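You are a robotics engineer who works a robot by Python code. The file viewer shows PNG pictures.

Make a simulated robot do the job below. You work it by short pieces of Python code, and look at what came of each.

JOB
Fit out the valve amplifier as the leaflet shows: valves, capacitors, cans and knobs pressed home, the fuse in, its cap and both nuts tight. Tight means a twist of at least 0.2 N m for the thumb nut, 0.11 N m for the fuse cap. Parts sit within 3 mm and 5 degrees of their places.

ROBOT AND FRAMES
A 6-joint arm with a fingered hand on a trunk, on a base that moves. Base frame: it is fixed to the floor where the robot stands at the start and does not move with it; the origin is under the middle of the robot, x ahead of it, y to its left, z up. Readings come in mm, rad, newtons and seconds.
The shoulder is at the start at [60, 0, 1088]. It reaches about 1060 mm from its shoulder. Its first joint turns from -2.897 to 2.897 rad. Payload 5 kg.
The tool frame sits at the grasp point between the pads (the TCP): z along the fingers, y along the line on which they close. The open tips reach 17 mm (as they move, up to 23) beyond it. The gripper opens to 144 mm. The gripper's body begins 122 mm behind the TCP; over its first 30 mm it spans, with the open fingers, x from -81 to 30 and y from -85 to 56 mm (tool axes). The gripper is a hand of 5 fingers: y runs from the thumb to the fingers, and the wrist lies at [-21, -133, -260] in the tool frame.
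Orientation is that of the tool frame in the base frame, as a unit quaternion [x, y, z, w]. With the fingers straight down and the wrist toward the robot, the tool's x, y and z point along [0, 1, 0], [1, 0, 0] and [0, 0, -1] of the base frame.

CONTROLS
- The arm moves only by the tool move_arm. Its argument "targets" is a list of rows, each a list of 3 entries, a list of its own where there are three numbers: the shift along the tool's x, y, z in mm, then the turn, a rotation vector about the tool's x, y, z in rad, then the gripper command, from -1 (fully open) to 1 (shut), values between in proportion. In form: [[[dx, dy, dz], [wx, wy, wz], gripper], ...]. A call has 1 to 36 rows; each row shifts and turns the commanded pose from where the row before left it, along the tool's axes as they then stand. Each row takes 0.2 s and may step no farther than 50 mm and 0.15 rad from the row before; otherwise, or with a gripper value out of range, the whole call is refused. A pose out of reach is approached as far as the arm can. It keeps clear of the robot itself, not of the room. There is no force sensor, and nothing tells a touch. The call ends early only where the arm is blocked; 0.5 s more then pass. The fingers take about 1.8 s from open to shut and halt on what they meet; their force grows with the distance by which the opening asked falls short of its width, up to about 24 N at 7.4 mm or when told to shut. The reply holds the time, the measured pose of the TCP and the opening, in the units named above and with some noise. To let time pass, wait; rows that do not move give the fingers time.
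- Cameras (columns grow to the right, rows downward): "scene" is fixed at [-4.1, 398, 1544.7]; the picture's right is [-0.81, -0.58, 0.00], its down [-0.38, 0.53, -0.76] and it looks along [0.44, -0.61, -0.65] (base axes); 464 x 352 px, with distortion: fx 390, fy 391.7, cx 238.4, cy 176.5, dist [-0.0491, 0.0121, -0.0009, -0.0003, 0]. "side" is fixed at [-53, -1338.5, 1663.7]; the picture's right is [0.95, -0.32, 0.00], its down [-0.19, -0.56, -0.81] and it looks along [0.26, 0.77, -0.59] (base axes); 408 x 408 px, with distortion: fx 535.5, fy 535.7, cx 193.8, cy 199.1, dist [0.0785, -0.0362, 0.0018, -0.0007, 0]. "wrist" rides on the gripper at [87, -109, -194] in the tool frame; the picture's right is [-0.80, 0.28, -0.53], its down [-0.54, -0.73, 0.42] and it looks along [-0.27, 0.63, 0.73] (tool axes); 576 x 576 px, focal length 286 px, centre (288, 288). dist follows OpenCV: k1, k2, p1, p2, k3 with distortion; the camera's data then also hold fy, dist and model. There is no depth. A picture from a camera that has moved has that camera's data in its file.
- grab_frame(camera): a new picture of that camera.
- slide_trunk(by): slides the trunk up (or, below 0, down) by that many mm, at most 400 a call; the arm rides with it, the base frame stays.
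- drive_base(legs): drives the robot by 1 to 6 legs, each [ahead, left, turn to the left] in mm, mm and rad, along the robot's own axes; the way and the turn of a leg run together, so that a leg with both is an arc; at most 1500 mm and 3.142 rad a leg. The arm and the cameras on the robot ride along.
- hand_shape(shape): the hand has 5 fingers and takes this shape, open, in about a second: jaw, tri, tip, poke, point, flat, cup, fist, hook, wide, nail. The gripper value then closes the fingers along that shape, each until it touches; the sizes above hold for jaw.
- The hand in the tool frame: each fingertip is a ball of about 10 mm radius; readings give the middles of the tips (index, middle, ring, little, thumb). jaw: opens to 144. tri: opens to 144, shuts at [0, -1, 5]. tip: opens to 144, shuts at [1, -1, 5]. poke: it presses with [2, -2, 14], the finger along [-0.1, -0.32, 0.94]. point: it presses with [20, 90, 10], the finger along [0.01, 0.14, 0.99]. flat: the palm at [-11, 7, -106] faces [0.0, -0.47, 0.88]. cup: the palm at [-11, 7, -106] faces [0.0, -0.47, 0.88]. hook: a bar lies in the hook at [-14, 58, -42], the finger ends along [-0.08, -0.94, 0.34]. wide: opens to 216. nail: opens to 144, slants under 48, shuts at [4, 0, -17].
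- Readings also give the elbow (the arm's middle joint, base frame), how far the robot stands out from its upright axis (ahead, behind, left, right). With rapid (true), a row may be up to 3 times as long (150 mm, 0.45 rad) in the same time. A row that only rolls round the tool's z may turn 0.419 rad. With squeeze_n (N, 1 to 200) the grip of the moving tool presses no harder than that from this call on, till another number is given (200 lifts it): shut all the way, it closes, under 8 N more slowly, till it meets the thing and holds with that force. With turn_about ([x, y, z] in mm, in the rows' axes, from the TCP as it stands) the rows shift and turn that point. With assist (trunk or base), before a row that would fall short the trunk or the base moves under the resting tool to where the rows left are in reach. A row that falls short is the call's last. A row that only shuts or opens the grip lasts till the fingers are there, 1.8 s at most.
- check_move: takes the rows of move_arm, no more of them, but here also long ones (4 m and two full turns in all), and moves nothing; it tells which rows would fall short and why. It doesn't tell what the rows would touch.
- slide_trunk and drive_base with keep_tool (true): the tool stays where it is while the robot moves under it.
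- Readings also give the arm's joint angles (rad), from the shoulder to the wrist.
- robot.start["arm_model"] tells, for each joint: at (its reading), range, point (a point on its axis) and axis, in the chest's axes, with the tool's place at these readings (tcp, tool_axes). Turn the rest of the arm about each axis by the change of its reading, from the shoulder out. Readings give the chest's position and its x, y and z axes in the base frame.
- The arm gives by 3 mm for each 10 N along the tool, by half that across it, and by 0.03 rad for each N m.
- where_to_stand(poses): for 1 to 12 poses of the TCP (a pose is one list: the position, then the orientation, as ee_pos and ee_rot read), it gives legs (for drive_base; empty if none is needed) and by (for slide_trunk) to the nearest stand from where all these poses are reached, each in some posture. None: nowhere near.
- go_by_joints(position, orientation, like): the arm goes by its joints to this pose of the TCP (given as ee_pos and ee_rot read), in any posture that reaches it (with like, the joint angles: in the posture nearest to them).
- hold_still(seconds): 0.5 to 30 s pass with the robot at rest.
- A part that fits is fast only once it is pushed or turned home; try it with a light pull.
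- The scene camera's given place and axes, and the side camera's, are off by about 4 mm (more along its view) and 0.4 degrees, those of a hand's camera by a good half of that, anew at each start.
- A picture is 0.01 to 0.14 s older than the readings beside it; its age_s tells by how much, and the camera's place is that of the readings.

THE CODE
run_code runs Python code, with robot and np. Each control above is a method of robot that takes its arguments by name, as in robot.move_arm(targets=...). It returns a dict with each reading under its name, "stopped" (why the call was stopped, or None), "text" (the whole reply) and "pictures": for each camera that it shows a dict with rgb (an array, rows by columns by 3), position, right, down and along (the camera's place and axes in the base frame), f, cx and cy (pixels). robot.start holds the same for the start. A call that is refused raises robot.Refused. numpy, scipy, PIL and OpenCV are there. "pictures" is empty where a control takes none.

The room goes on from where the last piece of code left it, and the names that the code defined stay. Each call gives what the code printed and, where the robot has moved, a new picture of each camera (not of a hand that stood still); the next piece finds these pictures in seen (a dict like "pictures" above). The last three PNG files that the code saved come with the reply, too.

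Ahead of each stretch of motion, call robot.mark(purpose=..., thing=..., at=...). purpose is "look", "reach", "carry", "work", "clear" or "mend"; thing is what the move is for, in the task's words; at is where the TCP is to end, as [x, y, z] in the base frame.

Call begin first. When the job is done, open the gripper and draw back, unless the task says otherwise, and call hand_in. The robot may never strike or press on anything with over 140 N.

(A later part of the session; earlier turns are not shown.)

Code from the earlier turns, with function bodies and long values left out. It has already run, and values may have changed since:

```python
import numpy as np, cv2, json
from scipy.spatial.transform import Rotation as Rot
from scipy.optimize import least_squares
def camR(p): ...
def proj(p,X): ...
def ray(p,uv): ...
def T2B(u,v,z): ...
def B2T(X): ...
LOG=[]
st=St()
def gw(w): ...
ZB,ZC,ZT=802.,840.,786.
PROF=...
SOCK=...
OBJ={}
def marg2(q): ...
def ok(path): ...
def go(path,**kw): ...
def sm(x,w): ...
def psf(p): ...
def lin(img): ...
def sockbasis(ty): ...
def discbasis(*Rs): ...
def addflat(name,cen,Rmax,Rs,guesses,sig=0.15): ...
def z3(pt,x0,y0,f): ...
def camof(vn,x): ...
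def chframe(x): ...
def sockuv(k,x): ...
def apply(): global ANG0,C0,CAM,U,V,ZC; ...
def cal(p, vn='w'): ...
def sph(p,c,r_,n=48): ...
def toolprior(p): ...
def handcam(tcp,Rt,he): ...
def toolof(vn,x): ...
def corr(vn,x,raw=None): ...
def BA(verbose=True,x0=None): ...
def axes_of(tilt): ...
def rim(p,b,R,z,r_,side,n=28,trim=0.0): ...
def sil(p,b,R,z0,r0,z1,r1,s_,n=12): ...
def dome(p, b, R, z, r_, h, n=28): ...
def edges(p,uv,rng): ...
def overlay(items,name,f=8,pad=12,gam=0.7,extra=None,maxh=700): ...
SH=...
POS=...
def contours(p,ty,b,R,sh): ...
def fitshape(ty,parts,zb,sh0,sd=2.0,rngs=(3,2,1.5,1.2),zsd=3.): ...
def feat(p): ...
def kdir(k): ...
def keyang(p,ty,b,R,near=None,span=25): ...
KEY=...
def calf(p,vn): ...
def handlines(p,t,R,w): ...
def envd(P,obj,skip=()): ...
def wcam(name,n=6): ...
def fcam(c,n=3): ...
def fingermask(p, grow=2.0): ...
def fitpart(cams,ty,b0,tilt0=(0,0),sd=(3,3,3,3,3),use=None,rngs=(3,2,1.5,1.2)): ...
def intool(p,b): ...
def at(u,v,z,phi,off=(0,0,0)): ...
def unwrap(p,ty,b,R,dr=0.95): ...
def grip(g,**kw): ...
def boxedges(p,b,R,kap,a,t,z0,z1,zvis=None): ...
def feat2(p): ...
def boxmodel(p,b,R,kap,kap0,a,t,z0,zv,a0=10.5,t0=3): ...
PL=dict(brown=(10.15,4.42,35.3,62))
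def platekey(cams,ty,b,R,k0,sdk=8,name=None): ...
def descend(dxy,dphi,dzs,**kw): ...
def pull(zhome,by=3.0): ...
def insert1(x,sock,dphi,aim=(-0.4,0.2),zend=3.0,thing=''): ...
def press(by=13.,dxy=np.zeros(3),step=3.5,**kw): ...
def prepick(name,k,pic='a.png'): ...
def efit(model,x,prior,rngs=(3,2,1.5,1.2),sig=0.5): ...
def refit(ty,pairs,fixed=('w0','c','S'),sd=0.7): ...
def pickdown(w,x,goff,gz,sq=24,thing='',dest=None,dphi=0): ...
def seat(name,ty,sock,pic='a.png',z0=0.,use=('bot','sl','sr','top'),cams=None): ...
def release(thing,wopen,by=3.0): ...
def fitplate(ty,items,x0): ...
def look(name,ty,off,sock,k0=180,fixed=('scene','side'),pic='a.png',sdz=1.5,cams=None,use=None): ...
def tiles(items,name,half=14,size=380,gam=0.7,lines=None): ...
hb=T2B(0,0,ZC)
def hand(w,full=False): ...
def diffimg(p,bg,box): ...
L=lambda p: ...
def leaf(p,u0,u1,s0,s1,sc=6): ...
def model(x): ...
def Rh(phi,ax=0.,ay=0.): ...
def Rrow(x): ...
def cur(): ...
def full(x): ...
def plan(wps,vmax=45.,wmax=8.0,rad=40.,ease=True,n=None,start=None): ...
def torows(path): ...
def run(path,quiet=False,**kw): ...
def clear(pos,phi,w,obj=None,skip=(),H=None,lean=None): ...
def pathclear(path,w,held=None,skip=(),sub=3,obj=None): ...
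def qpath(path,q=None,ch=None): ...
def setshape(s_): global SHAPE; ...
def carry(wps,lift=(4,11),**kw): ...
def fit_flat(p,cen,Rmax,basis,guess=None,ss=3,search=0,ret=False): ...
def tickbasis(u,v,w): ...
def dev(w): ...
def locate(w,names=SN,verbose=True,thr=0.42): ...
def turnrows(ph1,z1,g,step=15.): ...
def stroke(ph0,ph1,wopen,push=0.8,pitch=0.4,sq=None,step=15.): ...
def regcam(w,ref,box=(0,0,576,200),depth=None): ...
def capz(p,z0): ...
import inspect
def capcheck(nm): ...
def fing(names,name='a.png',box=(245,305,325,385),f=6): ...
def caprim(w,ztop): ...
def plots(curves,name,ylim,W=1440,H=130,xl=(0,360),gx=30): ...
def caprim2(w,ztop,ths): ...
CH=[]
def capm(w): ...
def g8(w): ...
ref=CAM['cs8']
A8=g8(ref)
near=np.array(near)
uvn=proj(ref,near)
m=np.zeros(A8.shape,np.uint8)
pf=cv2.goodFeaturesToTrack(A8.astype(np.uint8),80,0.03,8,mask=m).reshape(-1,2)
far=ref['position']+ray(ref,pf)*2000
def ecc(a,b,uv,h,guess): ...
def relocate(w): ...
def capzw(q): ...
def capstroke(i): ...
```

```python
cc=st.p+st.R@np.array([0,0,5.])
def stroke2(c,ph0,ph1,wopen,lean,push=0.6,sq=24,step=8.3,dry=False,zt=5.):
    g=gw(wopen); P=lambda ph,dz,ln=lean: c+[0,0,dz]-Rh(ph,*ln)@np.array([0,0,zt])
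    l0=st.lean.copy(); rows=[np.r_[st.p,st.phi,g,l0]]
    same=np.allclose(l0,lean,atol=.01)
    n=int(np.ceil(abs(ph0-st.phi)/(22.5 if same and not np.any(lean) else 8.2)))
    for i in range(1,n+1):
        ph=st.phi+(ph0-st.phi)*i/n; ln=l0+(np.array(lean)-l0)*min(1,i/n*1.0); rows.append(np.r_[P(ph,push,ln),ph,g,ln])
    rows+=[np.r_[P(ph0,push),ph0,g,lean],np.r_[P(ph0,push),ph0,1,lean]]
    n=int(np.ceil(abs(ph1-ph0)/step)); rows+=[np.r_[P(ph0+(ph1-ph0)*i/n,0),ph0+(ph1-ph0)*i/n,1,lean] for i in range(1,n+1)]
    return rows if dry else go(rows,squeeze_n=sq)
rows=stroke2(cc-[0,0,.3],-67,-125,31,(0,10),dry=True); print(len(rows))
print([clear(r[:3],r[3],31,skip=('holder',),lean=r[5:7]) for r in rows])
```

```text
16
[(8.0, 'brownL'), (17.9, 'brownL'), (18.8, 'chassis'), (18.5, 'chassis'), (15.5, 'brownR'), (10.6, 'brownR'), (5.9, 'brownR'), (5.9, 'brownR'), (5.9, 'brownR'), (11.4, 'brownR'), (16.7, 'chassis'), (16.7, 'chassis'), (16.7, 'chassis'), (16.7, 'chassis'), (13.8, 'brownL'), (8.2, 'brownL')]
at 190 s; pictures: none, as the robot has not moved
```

```python
def stroke2(c,ph0,ph1,wopen,lean,push=0.6,sq=24,step=15.,dry=False,zt=5.,back=20.):
    g=gw(wopen); P=lambda ph,dz,ln=lean: c+[0,0,dz]-Rh(ph,*ln)@np.array([0,0,zt])
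    l0=st.lean.copy(); rows=[np.r_[st.p,st.phi,g,l0]]
    n=int(np.ceil(abs(ph0-st.phi)/back))
    for i in range(1,n+1):
        ph=st.phi+(ph0-st.phi)*i/n; ln=l0+(np.array(lean)-l0)*min(1,i/n*1.0); rows.append(np.r_[P(ph,push,ln),ph,g,ln])
    rows+=[np.r_[P(ph0,push),ph0,g,lean],np.r_[P(ph0,push),ph0,1,lean]]
    n=int(np.ceil(abs(ph1-ph0)/step)); rows+=[np.r_[P(ph0+(ph1-ph0)*i/n,0),ph0+(ph1-ph0)*i/n,1,lean] for i in range(1,n+1)]
    return rows if dry else go(rows,squeeze_n=sq,rapid=True)
def capstroke2(i,dz=0.3):
    global cc
    cc=cc-[0,0,dz]; stroke2(cc,-67,-126,31,(0,10)); w=wcam('cs%d'%i,6); locate(w,verbose=False); dev(w); S_=fcam('scene',6); CAM['cs%dS'%i]=S_
    zb=fitpart([S_],'cap',hb+[0,0,CH[-1][1]-.1],sd=(.02,.02,3,.02,.02),use=('bot',),rngs=(1.5,1.2,1.2))[0][2]-ZC
    CH.append((i,capz(S_,CH[-1][1]-.1),capzw(w)[0],np.degrees(Rot.from_matrix(w['tool'][1]@st.R.T).as_rotvec())[2])); print('>>>',np.round(CH[-1],2),'bot %.2f'%zb); return w
w=capstroke2(19)
fing(['cs18','cs19'],f=8)
```

```text
t 193.7 stopped None T [  0.09  -3.03 872.5 ] phi -126.0 err [-1.07  1.12  0.31] [-0.28  0.2  -0.4 ] w 14.8 
  tips [[11.8, 14.8, 6.1], [-11.9, 14.7, 4.6], [-1.8, -22.4, 4.4]] q [0.223, 0.319, 0.0, 1.751, -1.115, 1.785, 2.021]
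dev u,v,z [-1.23 -0.26  0.43] rot [-0.22  0.17 -0.28]
>>> [19.   13.01 11.43 -0.28] bot 12.87
at 194 s; pictures: scene, wrist, side, a.png
```

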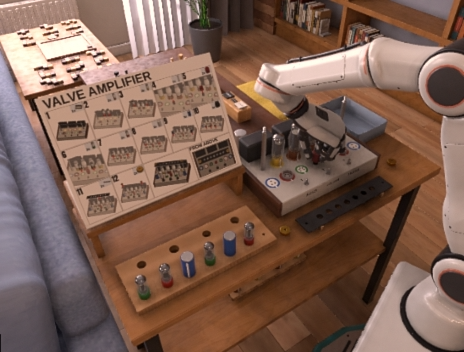

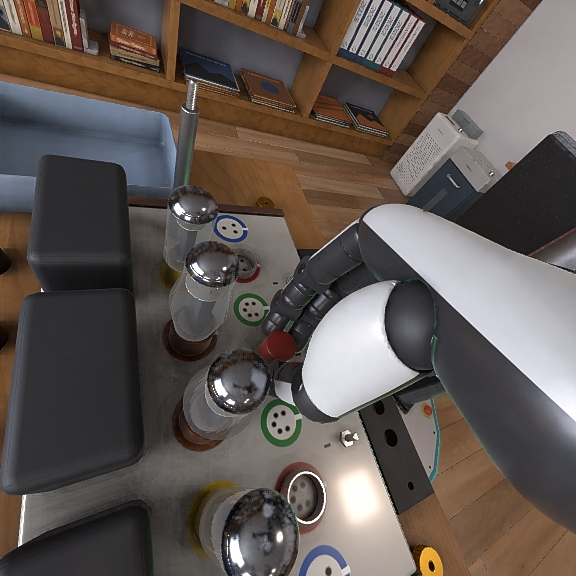

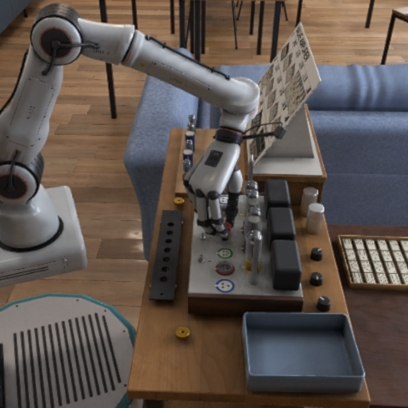

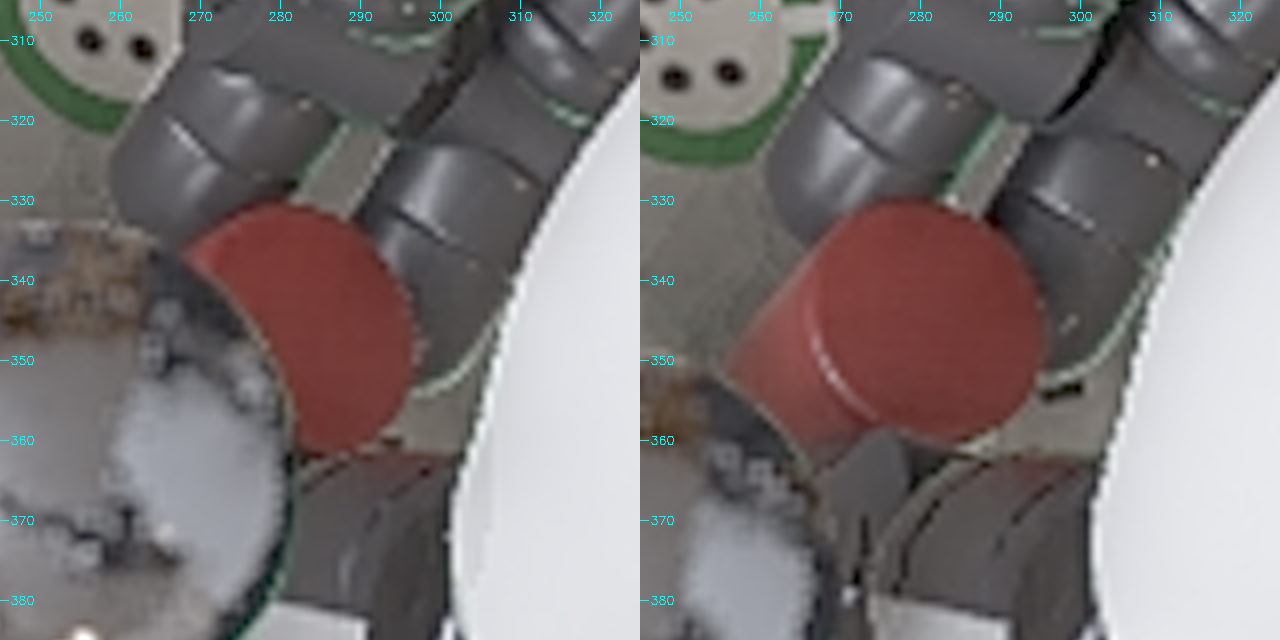

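```python
for i in range(20,23):
    w=capstroke2(i)
    if CH[-1][3]>0.1 or CH[-2][2]-CH[-1][2]<0.08: break
print(np.round(CH,2)); fing(['cs%d'%j for j in range(i-2,i+1)])
```

```text
t 197.6 stopped None T [  0.59  -2.94 872.8 ] phi -126.0 err [-1.17  0.62  0.91] [-0.07  0.07 -0.64] w 13.9 
  tips [[12.5, 14.0, 6.0], [-13.1, 14.5, 6.0], [-1.8, -22.4, 4.4]] q [0.225, 0.319, 0.0, 1.751, -1.114, 1.785, 2.023]
dev u,v,z [-0.41 -0.2   0.98] rot [-0.11  0.07 -0.57]
>>> [20.   13.37 11.33 -0.57] bot 12.95
t 201.3 stopped None T [ -1.04  -4.   872.3 ] phi -126.0 err [-1.57  2.52  0.71] [ 0.08  0.41 -0.25] w 15.9 
  tips [[11.6, 14.9, 4.7], [-12.7, 12.9, 4.4], [-2.8, -22.0, 3.8]] q [0.225, 0.319, 0.0, 1.751, -1.115, 1.787, 2.016]
dev u,v,z [-0.92 -0.85  0.72] rot [ 0.04  0.34 -0.27]
>>> [21.   12.25 11.19 -0.27] bot 12.09
t 205.4 stopped None T [ -1.25  -4.3  872.4 ] phi -126.0 err [-1.77  2.82  1.11] [ 0.12 -0.   -0.21] w 15.6 
  tips [[11.6, 14.9, 4.7], [-12.7, 12.9, 4.4], [-2.0, -21.8, 3.3]] q [0.227, 0.316, 0.0, 1.754, -1.11, 1.78, 2.019]
dev u,v,z [-1.05 -1.13  1.1 ] rot [ 0.12 -0.01 -0.18]
>>> [22.   12.72 11.18 -0.18] bot 12.07
[[14.   13.38 -0.55 -0.23]
 [15.   13.18 -0.68 -0.26]
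 [16.   12.77 -0.59 -0.36]
 [17.   12.81 -0.64 -0.14]
 [18.   12.51 11.71 -0.23]
 [19.   13.01 11.43 -0.28]
 [20.   13.37 11.33 -0.57]
 [21.   12.25 11.19 -0.27]
 [22.   12.72 11.18 -0.18]]
at 205 s; pictures: scene, wrist, side, a.png
```

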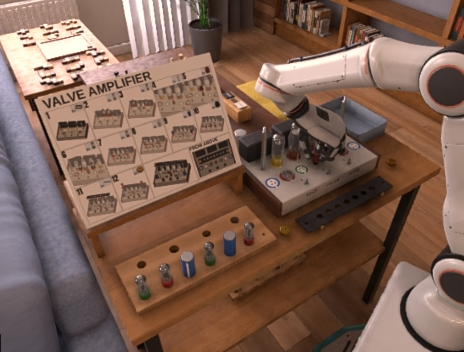

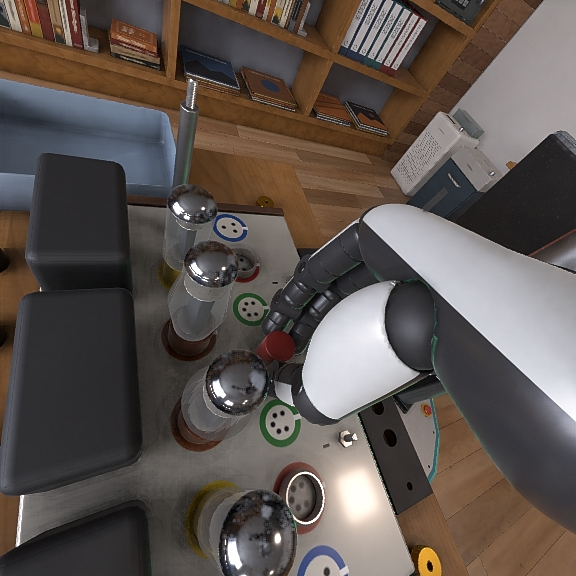

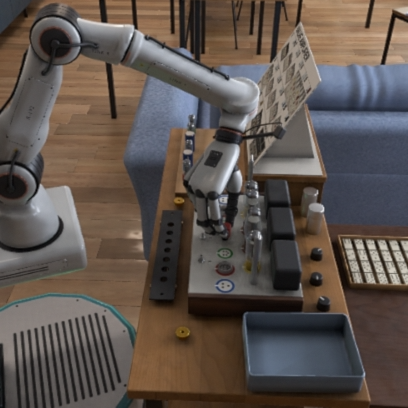

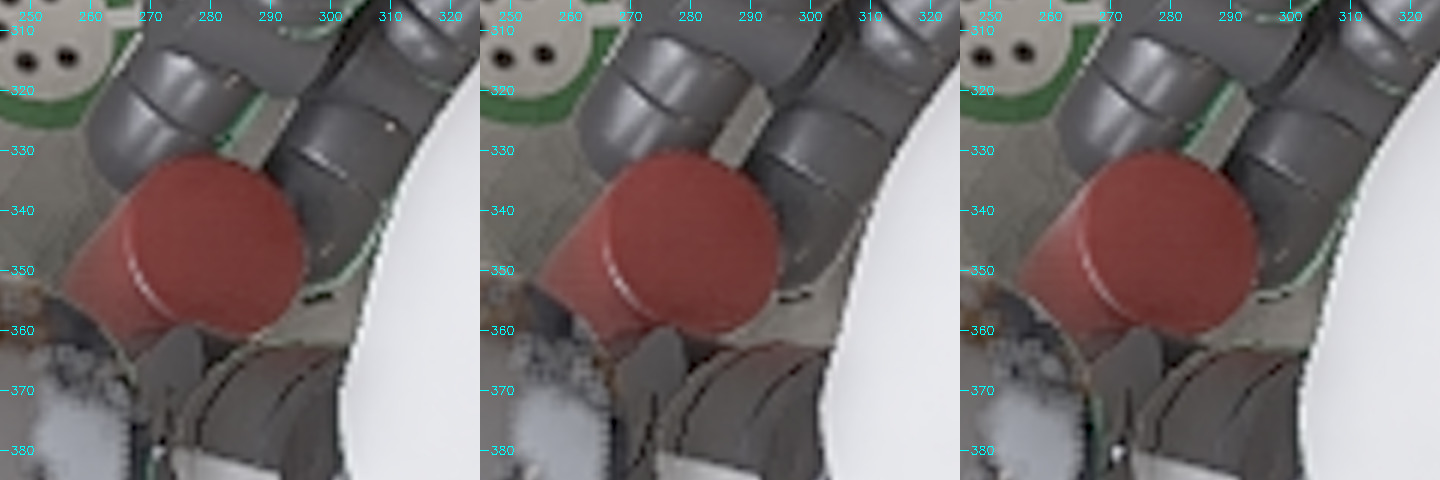

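```python
wa=wcam('cs22b',8); locate(wa,verbose=False)
P=lambda ph: cc-Rh(ph,0,10)@np.array([0,0,5.])
go([np.r_[P(ph),ph,1,0,10] for ph in(-126.7,-127.4,-128)])
wb=wcam('cs22c',8); locate(wb,verbose=False); dev(wb)
print('turn seen',regcam(wb,wa,(190,0,576,190)))
A_,B_=g8(wa),g8(wb)
for nm,uv,h in [('index',(271,321),7),('middle',(301,333),7),('thumb',(288,374),8),('body',(400,320),20)]: print(nm,ecc(A_,B_,np.array(uv),h,(0,0)))
fing(['cs22b','cs22c'],f=8)
```

```text
t 206.2 stopped None T [ -1.32  -4.11 872.3 ] phi -128.0 err [-1.6   2.81  1.01] [ 0.5  0.6 -0.2] w 16.4 
  tips [[11.6, 14.9, 4.7], [-12.7, 12.9, 4.4], [-2.0, -21.8, 3.3]] q [0.229, 0.333, 0.0, 1.73, -1.112, 1.815, 2.018]
dev u,v,z [-1.04 -0.88  0.88] rot [ 0.36  0.54 -0.2 ]
turn seen [ 0.11  0.35 -1.79]
index [1.01 0.15]
middle [0.19 0.36]
thumb [ 0.13 -0.51]
body [0.1  0.07]
at 206 s; pictures: scene, wrist, side, a.png
```

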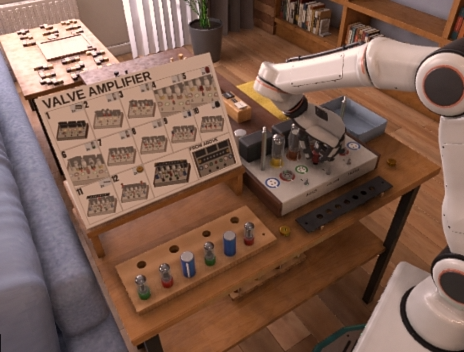

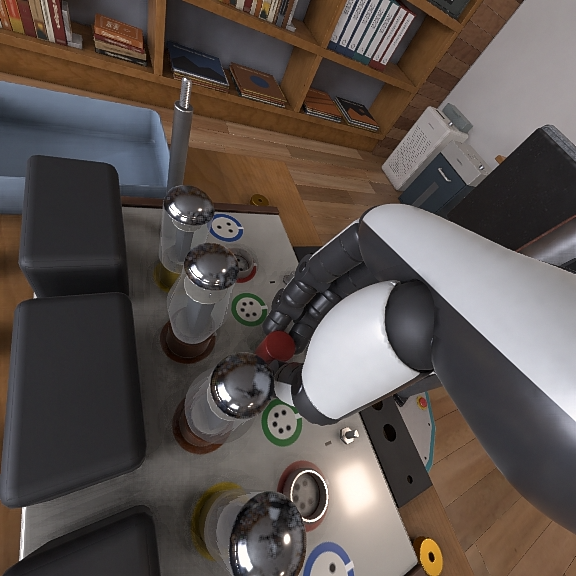

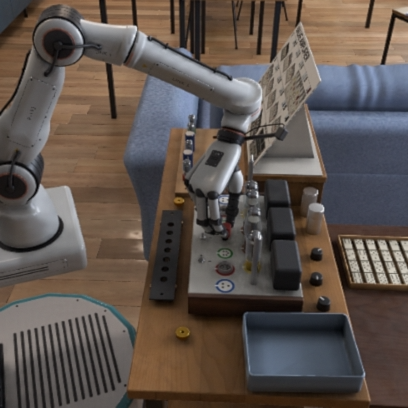

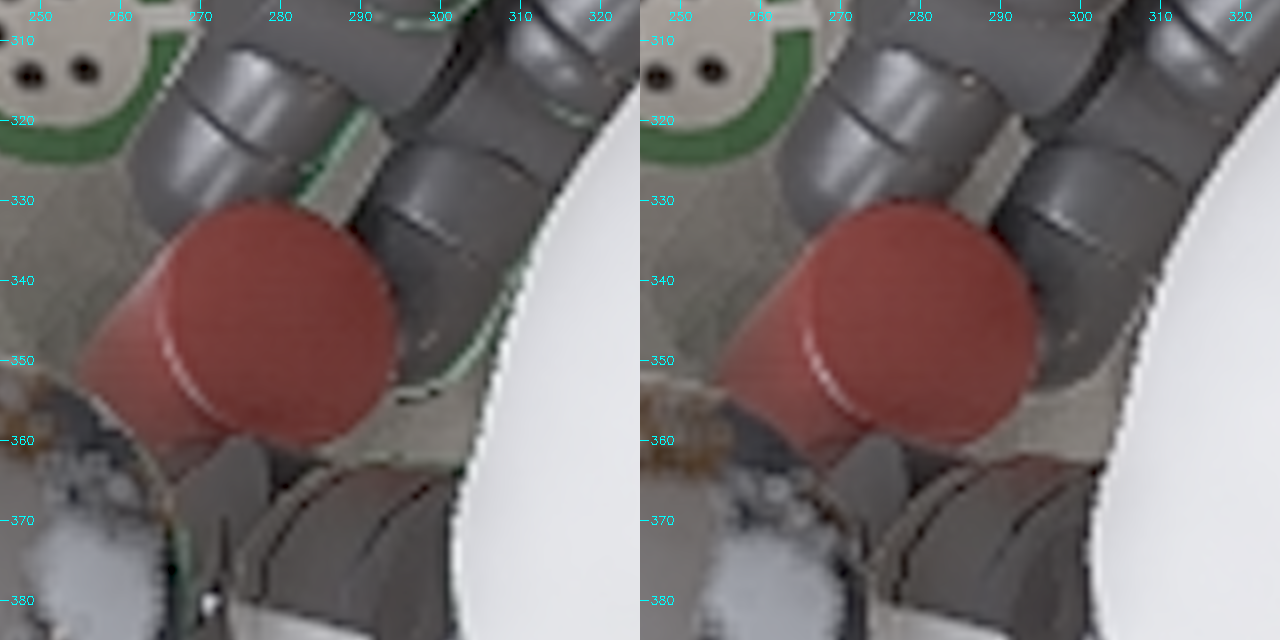

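```python
def sliptest(i,c,ph0,ph1,wopen,lean,push=4.,nm='cs',step=15.,back=20.,loc=True):
    rows=stroke2(c,ph0,ph1,wopen,lean,push=push,dry=True,step=step,back=back); k=[j for j,r in enumerate(rows) if r[4]==1][0]
    r0=rows[k].copy(); r1=r0.copy(); r1[2]-=push/2; r2=r0.copy(); r2[2]-=push
    go(rows[:k+1]+[r1,r2],squeeze_n=24,rapid=True,quiet=True)
    w1=wcam(nm+'%da'%i,6); o1=locate(w1,verbose=False); dev(w1)
    go(rows[k+1:],rapid=True,quiet=True)
    w2=wcam(nm+'%d'%i,6); o2=locate(w2,verbose=False); dev(w2); print(list(o1),list(o2),'hand sank by %.2f'%(w1['tool'][0][2]-w2['tool'][0][2]),'read',LOG[-2]['ee_pos'][2],LOG[-1]['ee_pos'][2],LOG[-1]['fingertips'])
    return w1,w2
cc=cc-[0,0,2.0]
w1,w=sliptest(23,cc,-67,-126,31,(0,10))
S_=fcam('scene',6); CAM['cs23S']=S_; print(capzw(w)[0],fitpart([S_],'cap',hb+[0,0,12],sd=(.02,.02,3,.02,.02),use=('bot',),rngs=(1.5,1.2,1.2))[0][2]-ZC)
fing(['cs22','cs23a','cs23'])
```

```text
dev u,v,z [ 0.29 -0.04  1.09] rot [-0.    0.02 -0.27]
dev u,v,z [-0.44 -0.79  1.35] rot [-0.06  0.3  -0.27]
['blueL', 'greenL', 'tL'] ['blueR', 'tL', 'tR'] hand sank by -0.26 read 870.4 870.3 [[12.3, 14.0, 4.7], [-12.7, 12.9, 4.4], [-35.2, -6.1, -92.9], [-51.6, -8.7, -99.7], [-2.7, -21.9, 3.7]]
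10.574569981979444 11.630006937901612
at 211 s; pictures: scene, wrist, side, a.png
```

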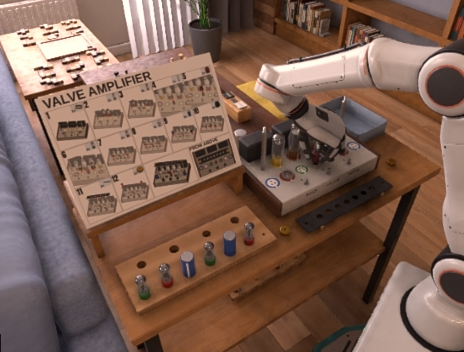

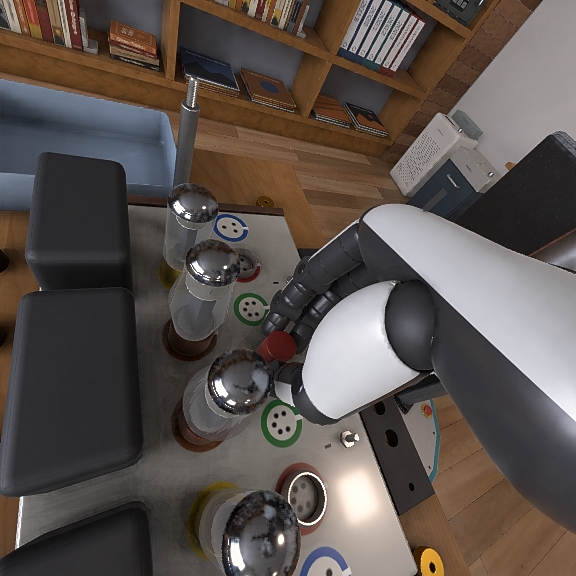

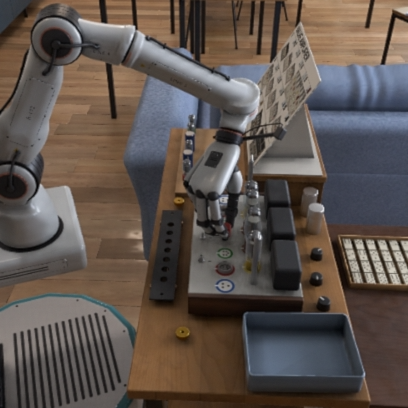

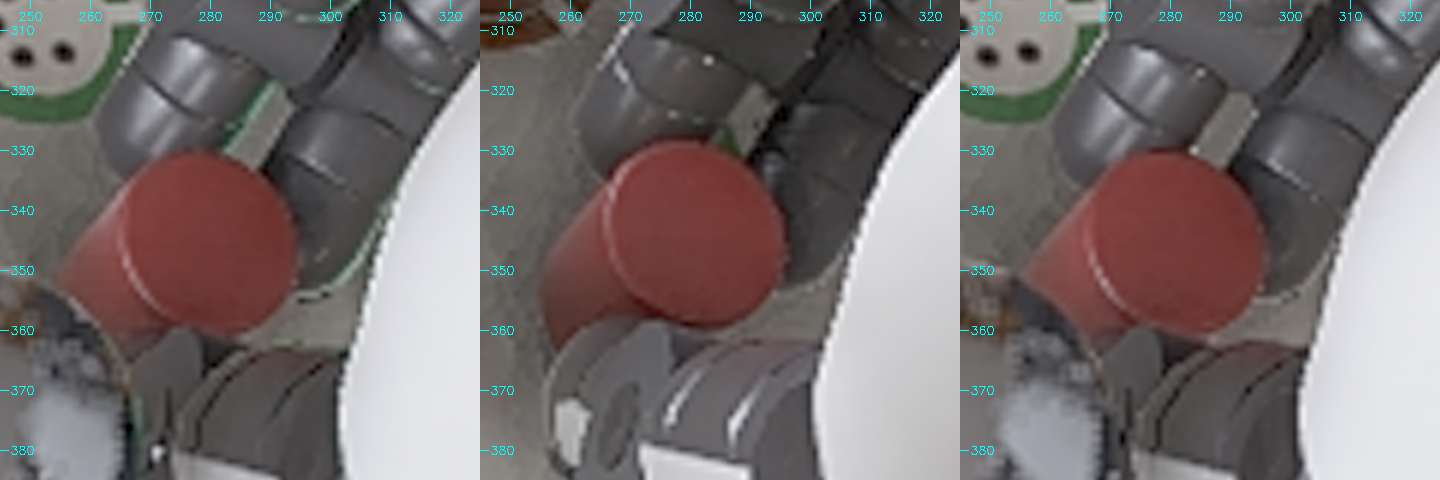

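```python
c_=cc+[0,0,2.0]
Ho,Hc=hand(31),hand(18)
for ay in (10,15,20,25,30,35):
    for ax in (-12,-6,0,6,12):
        phs=np.arange(-175,-10,2.5)
        cl=np.array([clear(c_-Rh(ph,ax,ay)@np.array([0,0,5.]),ph,31,skip=('holder',),H=Ho,lean=(ax,ay))[0] for ph in phs])
        i0=np.argmin(abs(phs+95)); a=b=i0
        while a>0 and cl[a-1]>=5: a-=1
        while b<len(phs)-1 and cl[b+1]>=5: b+=1
        print(ay,ax,phs[a],phs[b],phs[b]-phs[a],cl[i0],end=' | ')
    print()
```

```text
10 -12 -125.0 -62.5 62.5 13.0 | 10 -6 -127.5 -65.0 62.5 15.8 | 10 0 -127.5 -67.5 60.0 15.8 | 10 6 -132.5 -67.5 65.0 13.3 | 10 12 -137.5 -67.5 70.0 10.8 | 
15 -12 -127.5 -60.0 67.5 13.0 | 15 -6 -130.0 -62.5 67.5 15.8 | 15 0 -130.0 -65.0 65.0 14.7 | 15 6 -135.0 -65.0 70.0 12.2 | 15 12 -140.0 -65.0 75.0 9.7 | 
20 -12 -130.0 -57.5 72.5 13.0 | 20 -6 -132.5 -60.0 72.5 15.8 | 20 0 -132.5 -62.5 70.0 13.6 | 20 6 -135.0 -62.5 72.5 11.1 | 20 12 -140.0 -62.5 77.5 8.7 | 
25 -12 -135.0 -52.5 82.5 13.0 | 25 -6 -135.0 -57.5 77.5 15.2 | 25 0 -135.0 -60.0 75.0 12.6 | 25 6 -137.5 -60.0 77.5 10.1 | 25 12 -142.5 -60.0 82.5 7.6 | 
30 -12 -137.5 -50.0 87.5 12.9 | 30 -6 -137.5 -55.0 82.5 14.2 | 30 0 -137.5 -57.5 80.0 11.6 | 30 6 -140.0 -57.5 82.5 9.1 | 30 12 -140.0 -57.5 82.5 6.6 | 
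35 -12 -137.5 -47.5 90.0 12.9 | 35 -6 -140.0 -52.5 87.5 13.2 | 35 0 -140.0 -55.0 85.0 10.6 | 35 6 -140.0 -55.0 85.0 8.1 | 35 12 -140.0 -55.0 85.0 5.5 |
at 211 s; pictures: none, as the robot has not moved
```

```python
cc=cc+[0,0,1.2]; CH2=[]
def capstroke3(i,dz=0.29):
    global cc
    cc=cc-[0,0,dz]; stroke2(cc,-63,-132,31,(0,20),push=0.5,step=14,back=23.5); w=wcam('cs%d'%i,6); ob=locate(w,verbose=False); dev(w); S_=fcam('scene',6); CAM['cs%dS'%i]=S_
    z0=CH2[-1][1]-.2 if CH2 else 11.3
    zb=fitpart([S_],'cap',hb+[0,0,z0],sd=(.02,.02,3,.02,.02),use=('bot',),rngs=(1.5,1.2,1.2))[0][2]-ZC
    CH2.append((i,zb,capzw(w)[0],np.degrees(Rot.from_matrix(w['tool'][1]@st.R.T).as_rotvec())[2])); print('>>>',np.round(CH2[-1],2),list(ob)); return w
for i in range(24,27):
    w=capstroke3(i)
    if CH2[-1][3]>0.1: break
print(np.round(CH2,2)); fing(['cs%d'%j for j in range(i-2,i+1)])
```

```text
t 215.3 stopped None T [ -1.26  -5.91 870.9 ] phi -132.0 err [-2.97  2.63  0.92] [-0.03  0.1  -0.29] w 14.1 
  tips [[13.1, 14.7, 6.5], [-13.7, 14.0, 5.8], [-3.7, -22.3, 3.3]] q [0.169, 0.304, 0.0, 1.817, -1.159, 1.751, 2.299]
dev u,v,z [-1.6  -1.56  1.48] rot [-0.    0.04 -0.36]
>>> [24.   11.11 10.48 -0.36] ['greenR', 'blueR', 'tR']
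t 219.3 stopped None T [ -1.38  -6.17 870.8 ] phi -132.0 err [-3.17  2.83  1.11] [-0.01  0.09 -0.39] w 16.1 
  tips [[12.0, 16.4, 5.0], [-12.9, 13.1, 6.5], [-3.1, -22.2, 2.5]] q [0.169, 0.304, 0.0, 1.817, -1.159, 1.752, 2.3]
dev u,v,z [-1.69 -1.79  1.66] rot [-0.01  0.05 -0.46]
>>> [25.   10.99 10.25 -0.46] ['greenR', 'blueR', 'tR']
t 223.9 stopped None T [ -2.15  -5.29 869.2 ] phi -132.0 err [-2.07  3.23 -0.2 ] [-0.09  0.42 -0.29] w 17.3 
  tips [[13.4, 15.7, 4.9], [-11.5, 14.1, 4.9], [-1.9, -22.2, 3.6]] q [0.169, 0.309, 0.0, 1.812, -1.161, 1.758, 2.293]
dev u,v,z [-1.84 -1.45  0.43] rot [-0.02  0.42 -0.32]
>>> [26.   10.8   9.88 -0.32] ['greenR', 'blueR', 'tR']
[[24.   11.11 10.48 -0.36]
 [25.   10.99 10.25 -0.46]
 [26.   10.8   9.88 -0.32]]
at 224 s; pictures: scene, wrist, side, a.png
```

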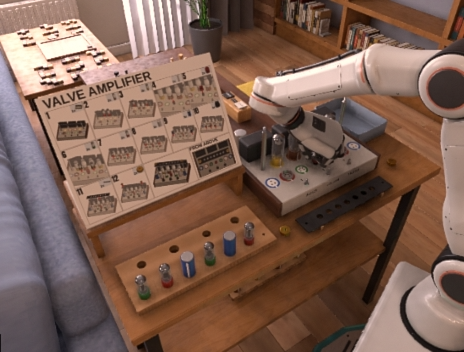

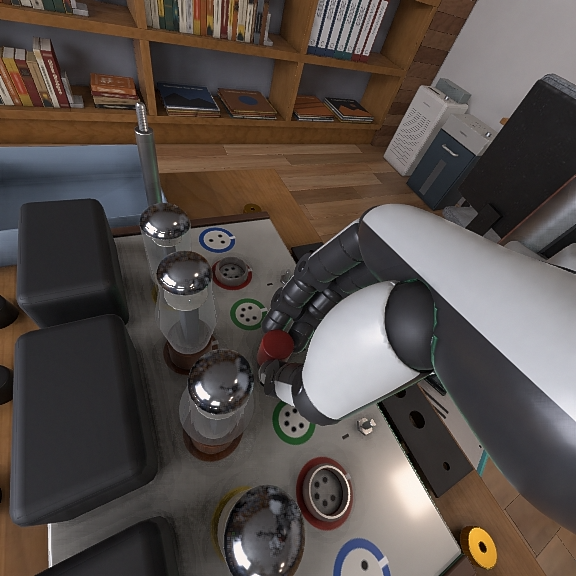

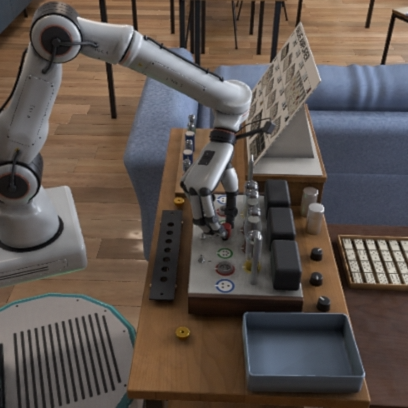

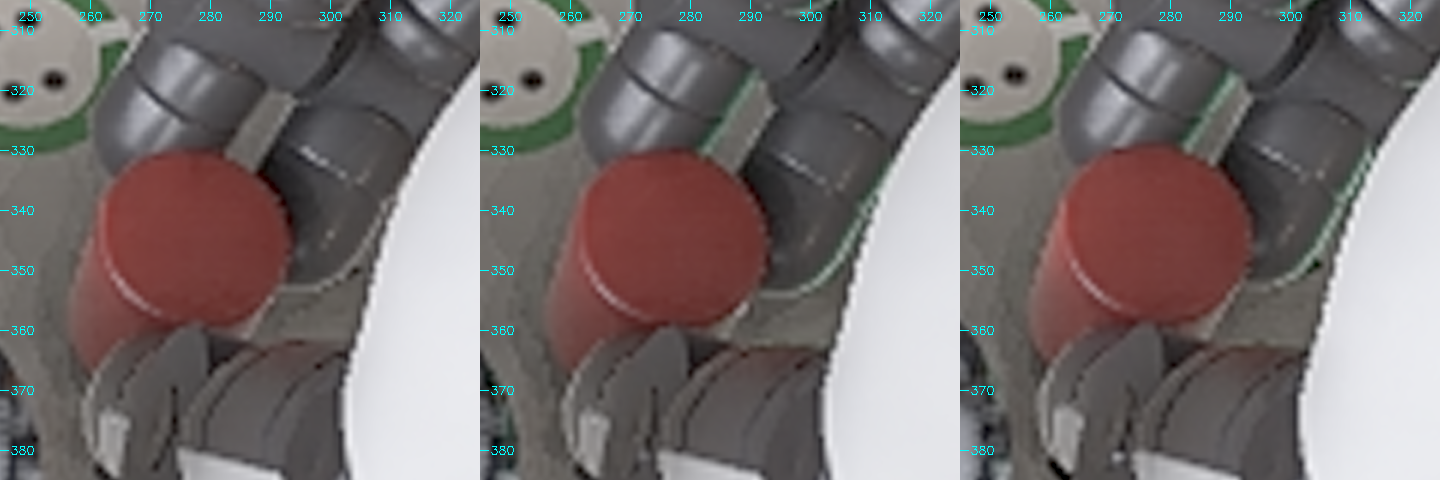

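```python
print(B2T(cc)); cc=T2B(-0.4,-0.4,cc[2])
for i in range(27,31):
    w=capstroke3(i)
    if CH2[-1][3]>0.15: break
print(np.round(CH2,2)); fing(['cs%d'%j for j in range(i-2,i+1)])
```

```text
[  1.26  -0.92 864.7 ]
t 228.3 stopped None T [ -0.89  -2.44 870.2 ] phi -132.0 err [-0.96 -0.33  1.09] [-0.28  0.12 -0.32] w 15.2 
  tips [[13.4, 15.7, 4.9], [-13.1, 16.0, 5.4], [-3.2, -20.2, 3.6]] q [0.168, 0.309, 0.0, 1.813, -1.162, 1.751, 2.302]
dev u,v,z [-0.64  0.14  0.96] rot [-0.22  0.08 -0.27]
>>> [27.   10.71  9.6  -0.27] ['blueR', 'tR']
t 232.4 stopped None T [ -2.54  -2.33 870.4 ] phi -132.0 err [-0.26  1.17  1.58] [-0.08 -0.15  0.74] w 13.2 
  tips [[13.9, 14.6, 5.4], [-12.8, 17.0, 6.6], [-12.0, -16.3, 2.0]] q [0.168, 0.3, 0.0, 1.82, -1.159, 1.735, 2.297]
dev u,v,z [-0.95  0.99  1.99] rot [-0.04 -0.2   0.72]
>>> [28.    5.19  9.63  0.72] ['blueR', 'tR']
[[24.   11.11 10.48 -0.36]
 [25.   10.99 10.25 -0.46]
 [26.   10.8   9.88 -0.32]
 [27.   10.71  9.6  -0.27]
 [28.    5.19  9.63  0.72]]
at 232 s; pictures: scene, wrist, side, a.png
```

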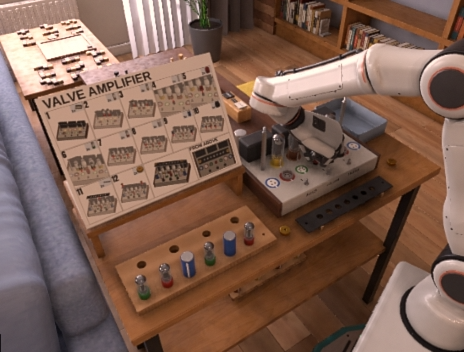

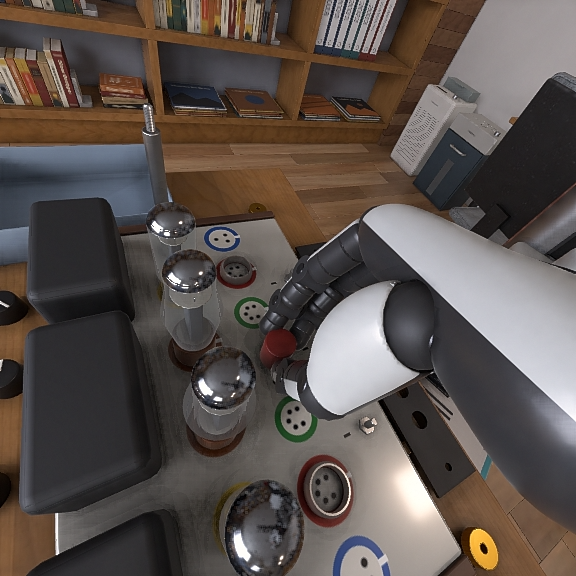

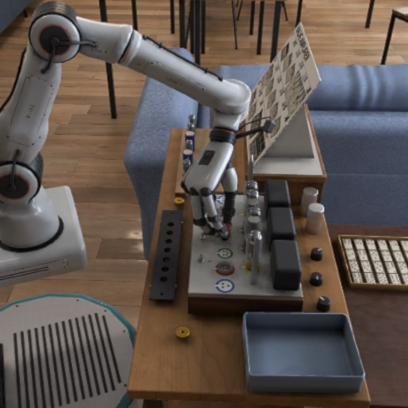

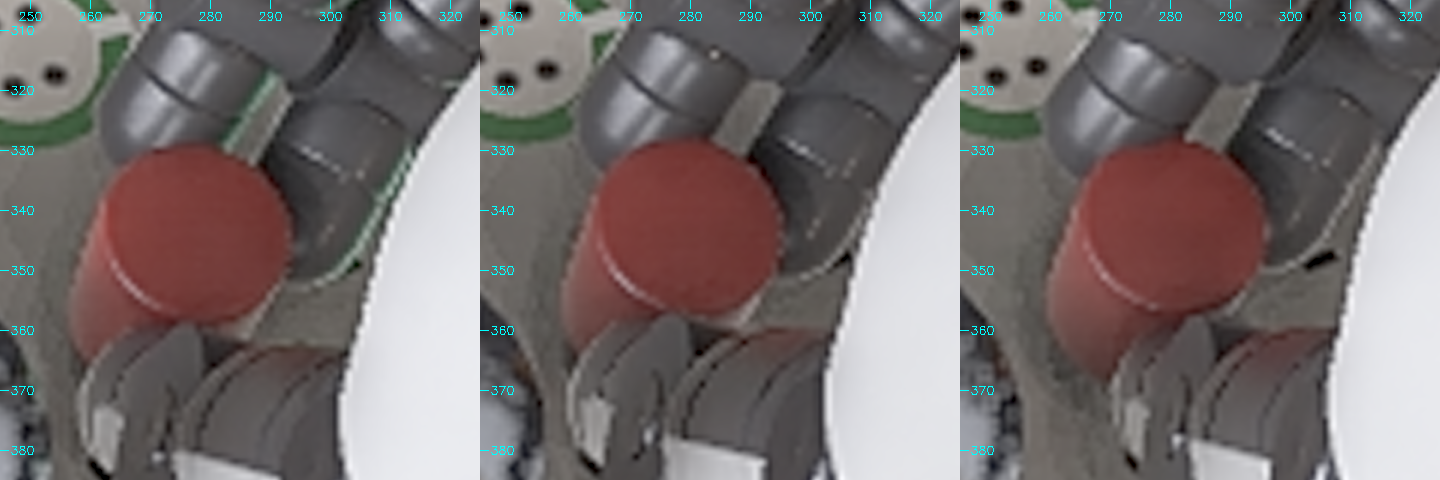

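```python
OBJ['cap']=['cap',0,0,ZC+10.]
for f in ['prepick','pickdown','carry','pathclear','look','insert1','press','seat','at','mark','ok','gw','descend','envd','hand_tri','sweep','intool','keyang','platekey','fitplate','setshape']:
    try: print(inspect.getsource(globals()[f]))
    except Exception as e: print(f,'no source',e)
print(PROF); print(SH); print(PL); print(KEY); print(POS)
```

```text
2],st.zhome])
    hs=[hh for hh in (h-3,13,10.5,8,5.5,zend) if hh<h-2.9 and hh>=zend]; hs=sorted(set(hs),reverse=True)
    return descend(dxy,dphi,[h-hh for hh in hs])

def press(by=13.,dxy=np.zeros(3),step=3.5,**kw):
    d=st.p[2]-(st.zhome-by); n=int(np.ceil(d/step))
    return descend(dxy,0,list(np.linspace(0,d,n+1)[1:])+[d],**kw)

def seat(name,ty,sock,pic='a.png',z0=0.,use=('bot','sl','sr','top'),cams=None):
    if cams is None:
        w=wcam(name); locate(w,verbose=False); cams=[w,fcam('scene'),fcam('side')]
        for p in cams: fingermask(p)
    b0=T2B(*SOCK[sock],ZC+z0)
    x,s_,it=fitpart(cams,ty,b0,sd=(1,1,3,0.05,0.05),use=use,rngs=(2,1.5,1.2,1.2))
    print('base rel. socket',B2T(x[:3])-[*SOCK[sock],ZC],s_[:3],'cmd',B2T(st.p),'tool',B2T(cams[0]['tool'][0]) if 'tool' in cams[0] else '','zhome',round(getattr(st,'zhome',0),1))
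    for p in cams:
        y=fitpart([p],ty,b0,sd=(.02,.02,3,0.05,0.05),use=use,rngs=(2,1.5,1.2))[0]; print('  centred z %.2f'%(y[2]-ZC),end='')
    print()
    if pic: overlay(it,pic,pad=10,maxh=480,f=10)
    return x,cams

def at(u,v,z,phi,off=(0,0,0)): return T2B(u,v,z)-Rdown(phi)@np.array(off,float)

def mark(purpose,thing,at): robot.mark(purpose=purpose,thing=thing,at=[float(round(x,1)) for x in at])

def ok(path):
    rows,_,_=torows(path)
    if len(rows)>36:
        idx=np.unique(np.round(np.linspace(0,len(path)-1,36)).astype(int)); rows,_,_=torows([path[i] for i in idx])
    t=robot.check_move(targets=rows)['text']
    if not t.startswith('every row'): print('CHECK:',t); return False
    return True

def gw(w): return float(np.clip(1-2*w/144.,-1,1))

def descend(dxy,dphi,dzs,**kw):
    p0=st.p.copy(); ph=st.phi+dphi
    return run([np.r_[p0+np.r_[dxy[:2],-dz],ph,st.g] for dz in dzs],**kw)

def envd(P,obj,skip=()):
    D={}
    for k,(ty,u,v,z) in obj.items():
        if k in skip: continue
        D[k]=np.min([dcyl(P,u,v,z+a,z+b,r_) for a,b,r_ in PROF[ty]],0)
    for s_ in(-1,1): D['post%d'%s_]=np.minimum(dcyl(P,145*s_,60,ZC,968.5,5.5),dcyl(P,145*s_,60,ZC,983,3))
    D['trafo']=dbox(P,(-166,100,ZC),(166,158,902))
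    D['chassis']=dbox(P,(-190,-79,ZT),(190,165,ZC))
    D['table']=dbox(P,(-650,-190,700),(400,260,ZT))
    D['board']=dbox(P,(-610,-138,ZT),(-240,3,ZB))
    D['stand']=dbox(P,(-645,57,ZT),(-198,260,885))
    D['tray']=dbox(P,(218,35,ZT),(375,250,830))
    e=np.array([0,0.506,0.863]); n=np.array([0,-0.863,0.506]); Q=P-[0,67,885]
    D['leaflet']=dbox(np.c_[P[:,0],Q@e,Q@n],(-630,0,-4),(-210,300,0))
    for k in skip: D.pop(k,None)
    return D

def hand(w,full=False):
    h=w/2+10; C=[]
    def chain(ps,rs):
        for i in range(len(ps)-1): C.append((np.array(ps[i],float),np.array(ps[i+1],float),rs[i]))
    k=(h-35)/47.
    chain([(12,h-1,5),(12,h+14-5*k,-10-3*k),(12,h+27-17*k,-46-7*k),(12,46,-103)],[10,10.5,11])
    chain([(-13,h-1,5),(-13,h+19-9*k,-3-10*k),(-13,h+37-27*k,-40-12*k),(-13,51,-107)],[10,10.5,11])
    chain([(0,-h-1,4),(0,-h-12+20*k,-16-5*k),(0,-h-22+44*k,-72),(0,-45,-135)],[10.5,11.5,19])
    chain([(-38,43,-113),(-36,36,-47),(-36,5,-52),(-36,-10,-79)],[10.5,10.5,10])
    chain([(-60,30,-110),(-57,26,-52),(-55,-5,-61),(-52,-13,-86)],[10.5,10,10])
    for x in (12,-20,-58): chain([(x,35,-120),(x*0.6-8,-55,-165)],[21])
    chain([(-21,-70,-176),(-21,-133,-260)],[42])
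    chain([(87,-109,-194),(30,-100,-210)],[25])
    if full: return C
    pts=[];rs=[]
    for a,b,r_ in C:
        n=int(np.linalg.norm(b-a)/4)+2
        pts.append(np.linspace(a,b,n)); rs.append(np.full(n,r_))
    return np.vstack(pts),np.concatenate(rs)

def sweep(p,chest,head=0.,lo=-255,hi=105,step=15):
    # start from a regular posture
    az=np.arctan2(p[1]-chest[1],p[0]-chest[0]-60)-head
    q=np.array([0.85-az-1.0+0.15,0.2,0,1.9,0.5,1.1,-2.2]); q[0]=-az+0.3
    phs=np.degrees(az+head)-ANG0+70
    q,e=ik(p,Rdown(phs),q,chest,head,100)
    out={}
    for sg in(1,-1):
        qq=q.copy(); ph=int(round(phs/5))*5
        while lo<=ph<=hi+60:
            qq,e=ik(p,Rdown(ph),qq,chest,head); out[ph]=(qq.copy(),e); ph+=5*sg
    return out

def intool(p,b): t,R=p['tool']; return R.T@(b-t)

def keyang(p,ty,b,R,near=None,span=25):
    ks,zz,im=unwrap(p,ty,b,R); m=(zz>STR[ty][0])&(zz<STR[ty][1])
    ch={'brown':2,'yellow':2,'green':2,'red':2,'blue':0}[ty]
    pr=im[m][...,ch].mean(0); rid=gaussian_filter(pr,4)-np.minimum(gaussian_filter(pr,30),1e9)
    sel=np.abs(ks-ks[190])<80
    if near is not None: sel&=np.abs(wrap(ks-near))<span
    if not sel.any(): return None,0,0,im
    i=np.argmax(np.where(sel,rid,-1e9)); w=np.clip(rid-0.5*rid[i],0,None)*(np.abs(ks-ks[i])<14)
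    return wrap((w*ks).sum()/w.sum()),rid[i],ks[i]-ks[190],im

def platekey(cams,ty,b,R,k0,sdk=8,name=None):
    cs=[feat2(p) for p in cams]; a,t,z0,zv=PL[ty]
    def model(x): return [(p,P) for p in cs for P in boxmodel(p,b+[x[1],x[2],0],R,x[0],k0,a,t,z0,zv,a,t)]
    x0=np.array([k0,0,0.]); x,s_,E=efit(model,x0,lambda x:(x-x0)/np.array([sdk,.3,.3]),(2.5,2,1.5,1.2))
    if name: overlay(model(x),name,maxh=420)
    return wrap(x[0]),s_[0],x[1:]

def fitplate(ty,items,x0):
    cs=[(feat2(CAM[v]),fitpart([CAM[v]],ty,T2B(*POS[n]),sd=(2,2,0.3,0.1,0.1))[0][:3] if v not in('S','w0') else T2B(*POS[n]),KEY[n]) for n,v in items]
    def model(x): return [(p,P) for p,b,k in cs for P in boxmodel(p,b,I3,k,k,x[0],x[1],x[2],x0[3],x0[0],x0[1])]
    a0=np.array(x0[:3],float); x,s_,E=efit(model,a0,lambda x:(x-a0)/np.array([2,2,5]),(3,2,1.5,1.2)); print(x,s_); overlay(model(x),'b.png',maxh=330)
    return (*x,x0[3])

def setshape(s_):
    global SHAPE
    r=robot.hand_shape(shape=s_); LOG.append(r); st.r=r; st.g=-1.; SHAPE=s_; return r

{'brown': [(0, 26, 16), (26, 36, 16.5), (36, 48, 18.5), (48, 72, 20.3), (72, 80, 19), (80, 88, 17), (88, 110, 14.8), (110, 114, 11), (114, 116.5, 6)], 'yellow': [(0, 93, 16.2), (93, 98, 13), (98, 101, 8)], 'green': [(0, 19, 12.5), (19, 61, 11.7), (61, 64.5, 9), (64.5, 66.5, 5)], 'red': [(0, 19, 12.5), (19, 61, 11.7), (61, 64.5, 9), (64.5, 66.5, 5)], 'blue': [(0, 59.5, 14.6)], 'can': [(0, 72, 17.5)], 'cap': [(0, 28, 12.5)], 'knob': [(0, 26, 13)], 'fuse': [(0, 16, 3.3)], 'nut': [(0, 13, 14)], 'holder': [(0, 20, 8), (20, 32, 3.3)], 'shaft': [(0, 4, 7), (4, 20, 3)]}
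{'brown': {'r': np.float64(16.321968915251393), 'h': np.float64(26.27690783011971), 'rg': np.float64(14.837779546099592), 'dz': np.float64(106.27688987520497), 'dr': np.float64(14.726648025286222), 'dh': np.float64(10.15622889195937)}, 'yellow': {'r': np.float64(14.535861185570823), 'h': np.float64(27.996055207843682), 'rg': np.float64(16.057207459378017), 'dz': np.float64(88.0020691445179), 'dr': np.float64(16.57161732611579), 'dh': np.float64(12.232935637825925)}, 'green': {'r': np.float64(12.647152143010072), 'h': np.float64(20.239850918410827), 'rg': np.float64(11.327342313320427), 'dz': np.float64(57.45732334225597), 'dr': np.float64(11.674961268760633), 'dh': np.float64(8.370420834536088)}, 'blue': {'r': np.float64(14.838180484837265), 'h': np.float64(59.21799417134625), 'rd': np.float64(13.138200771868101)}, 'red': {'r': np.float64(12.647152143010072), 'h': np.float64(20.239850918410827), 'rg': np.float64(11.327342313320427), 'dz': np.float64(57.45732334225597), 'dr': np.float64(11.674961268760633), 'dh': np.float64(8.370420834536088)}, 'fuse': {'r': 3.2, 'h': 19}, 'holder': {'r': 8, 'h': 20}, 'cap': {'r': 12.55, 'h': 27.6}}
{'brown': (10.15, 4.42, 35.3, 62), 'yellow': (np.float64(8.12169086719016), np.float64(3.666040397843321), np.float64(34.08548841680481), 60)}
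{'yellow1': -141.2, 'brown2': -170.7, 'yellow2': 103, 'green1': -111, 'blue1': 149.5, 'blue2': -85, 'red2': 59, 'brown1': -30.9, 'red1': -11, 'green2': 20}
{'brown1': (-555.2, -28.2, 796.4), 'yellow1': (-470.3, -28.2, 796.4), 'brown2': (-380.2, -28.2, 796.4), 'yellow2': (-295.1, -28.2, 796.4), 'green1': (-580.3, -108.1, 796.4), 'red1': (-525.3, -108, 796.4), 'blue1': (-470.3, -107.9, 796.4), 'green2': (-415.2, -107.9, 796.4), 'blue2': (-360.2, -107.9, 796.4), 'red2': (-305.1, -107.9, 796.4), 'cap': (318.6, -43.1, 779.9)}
at 232 s; pictures: none, as the robot has not moved
```

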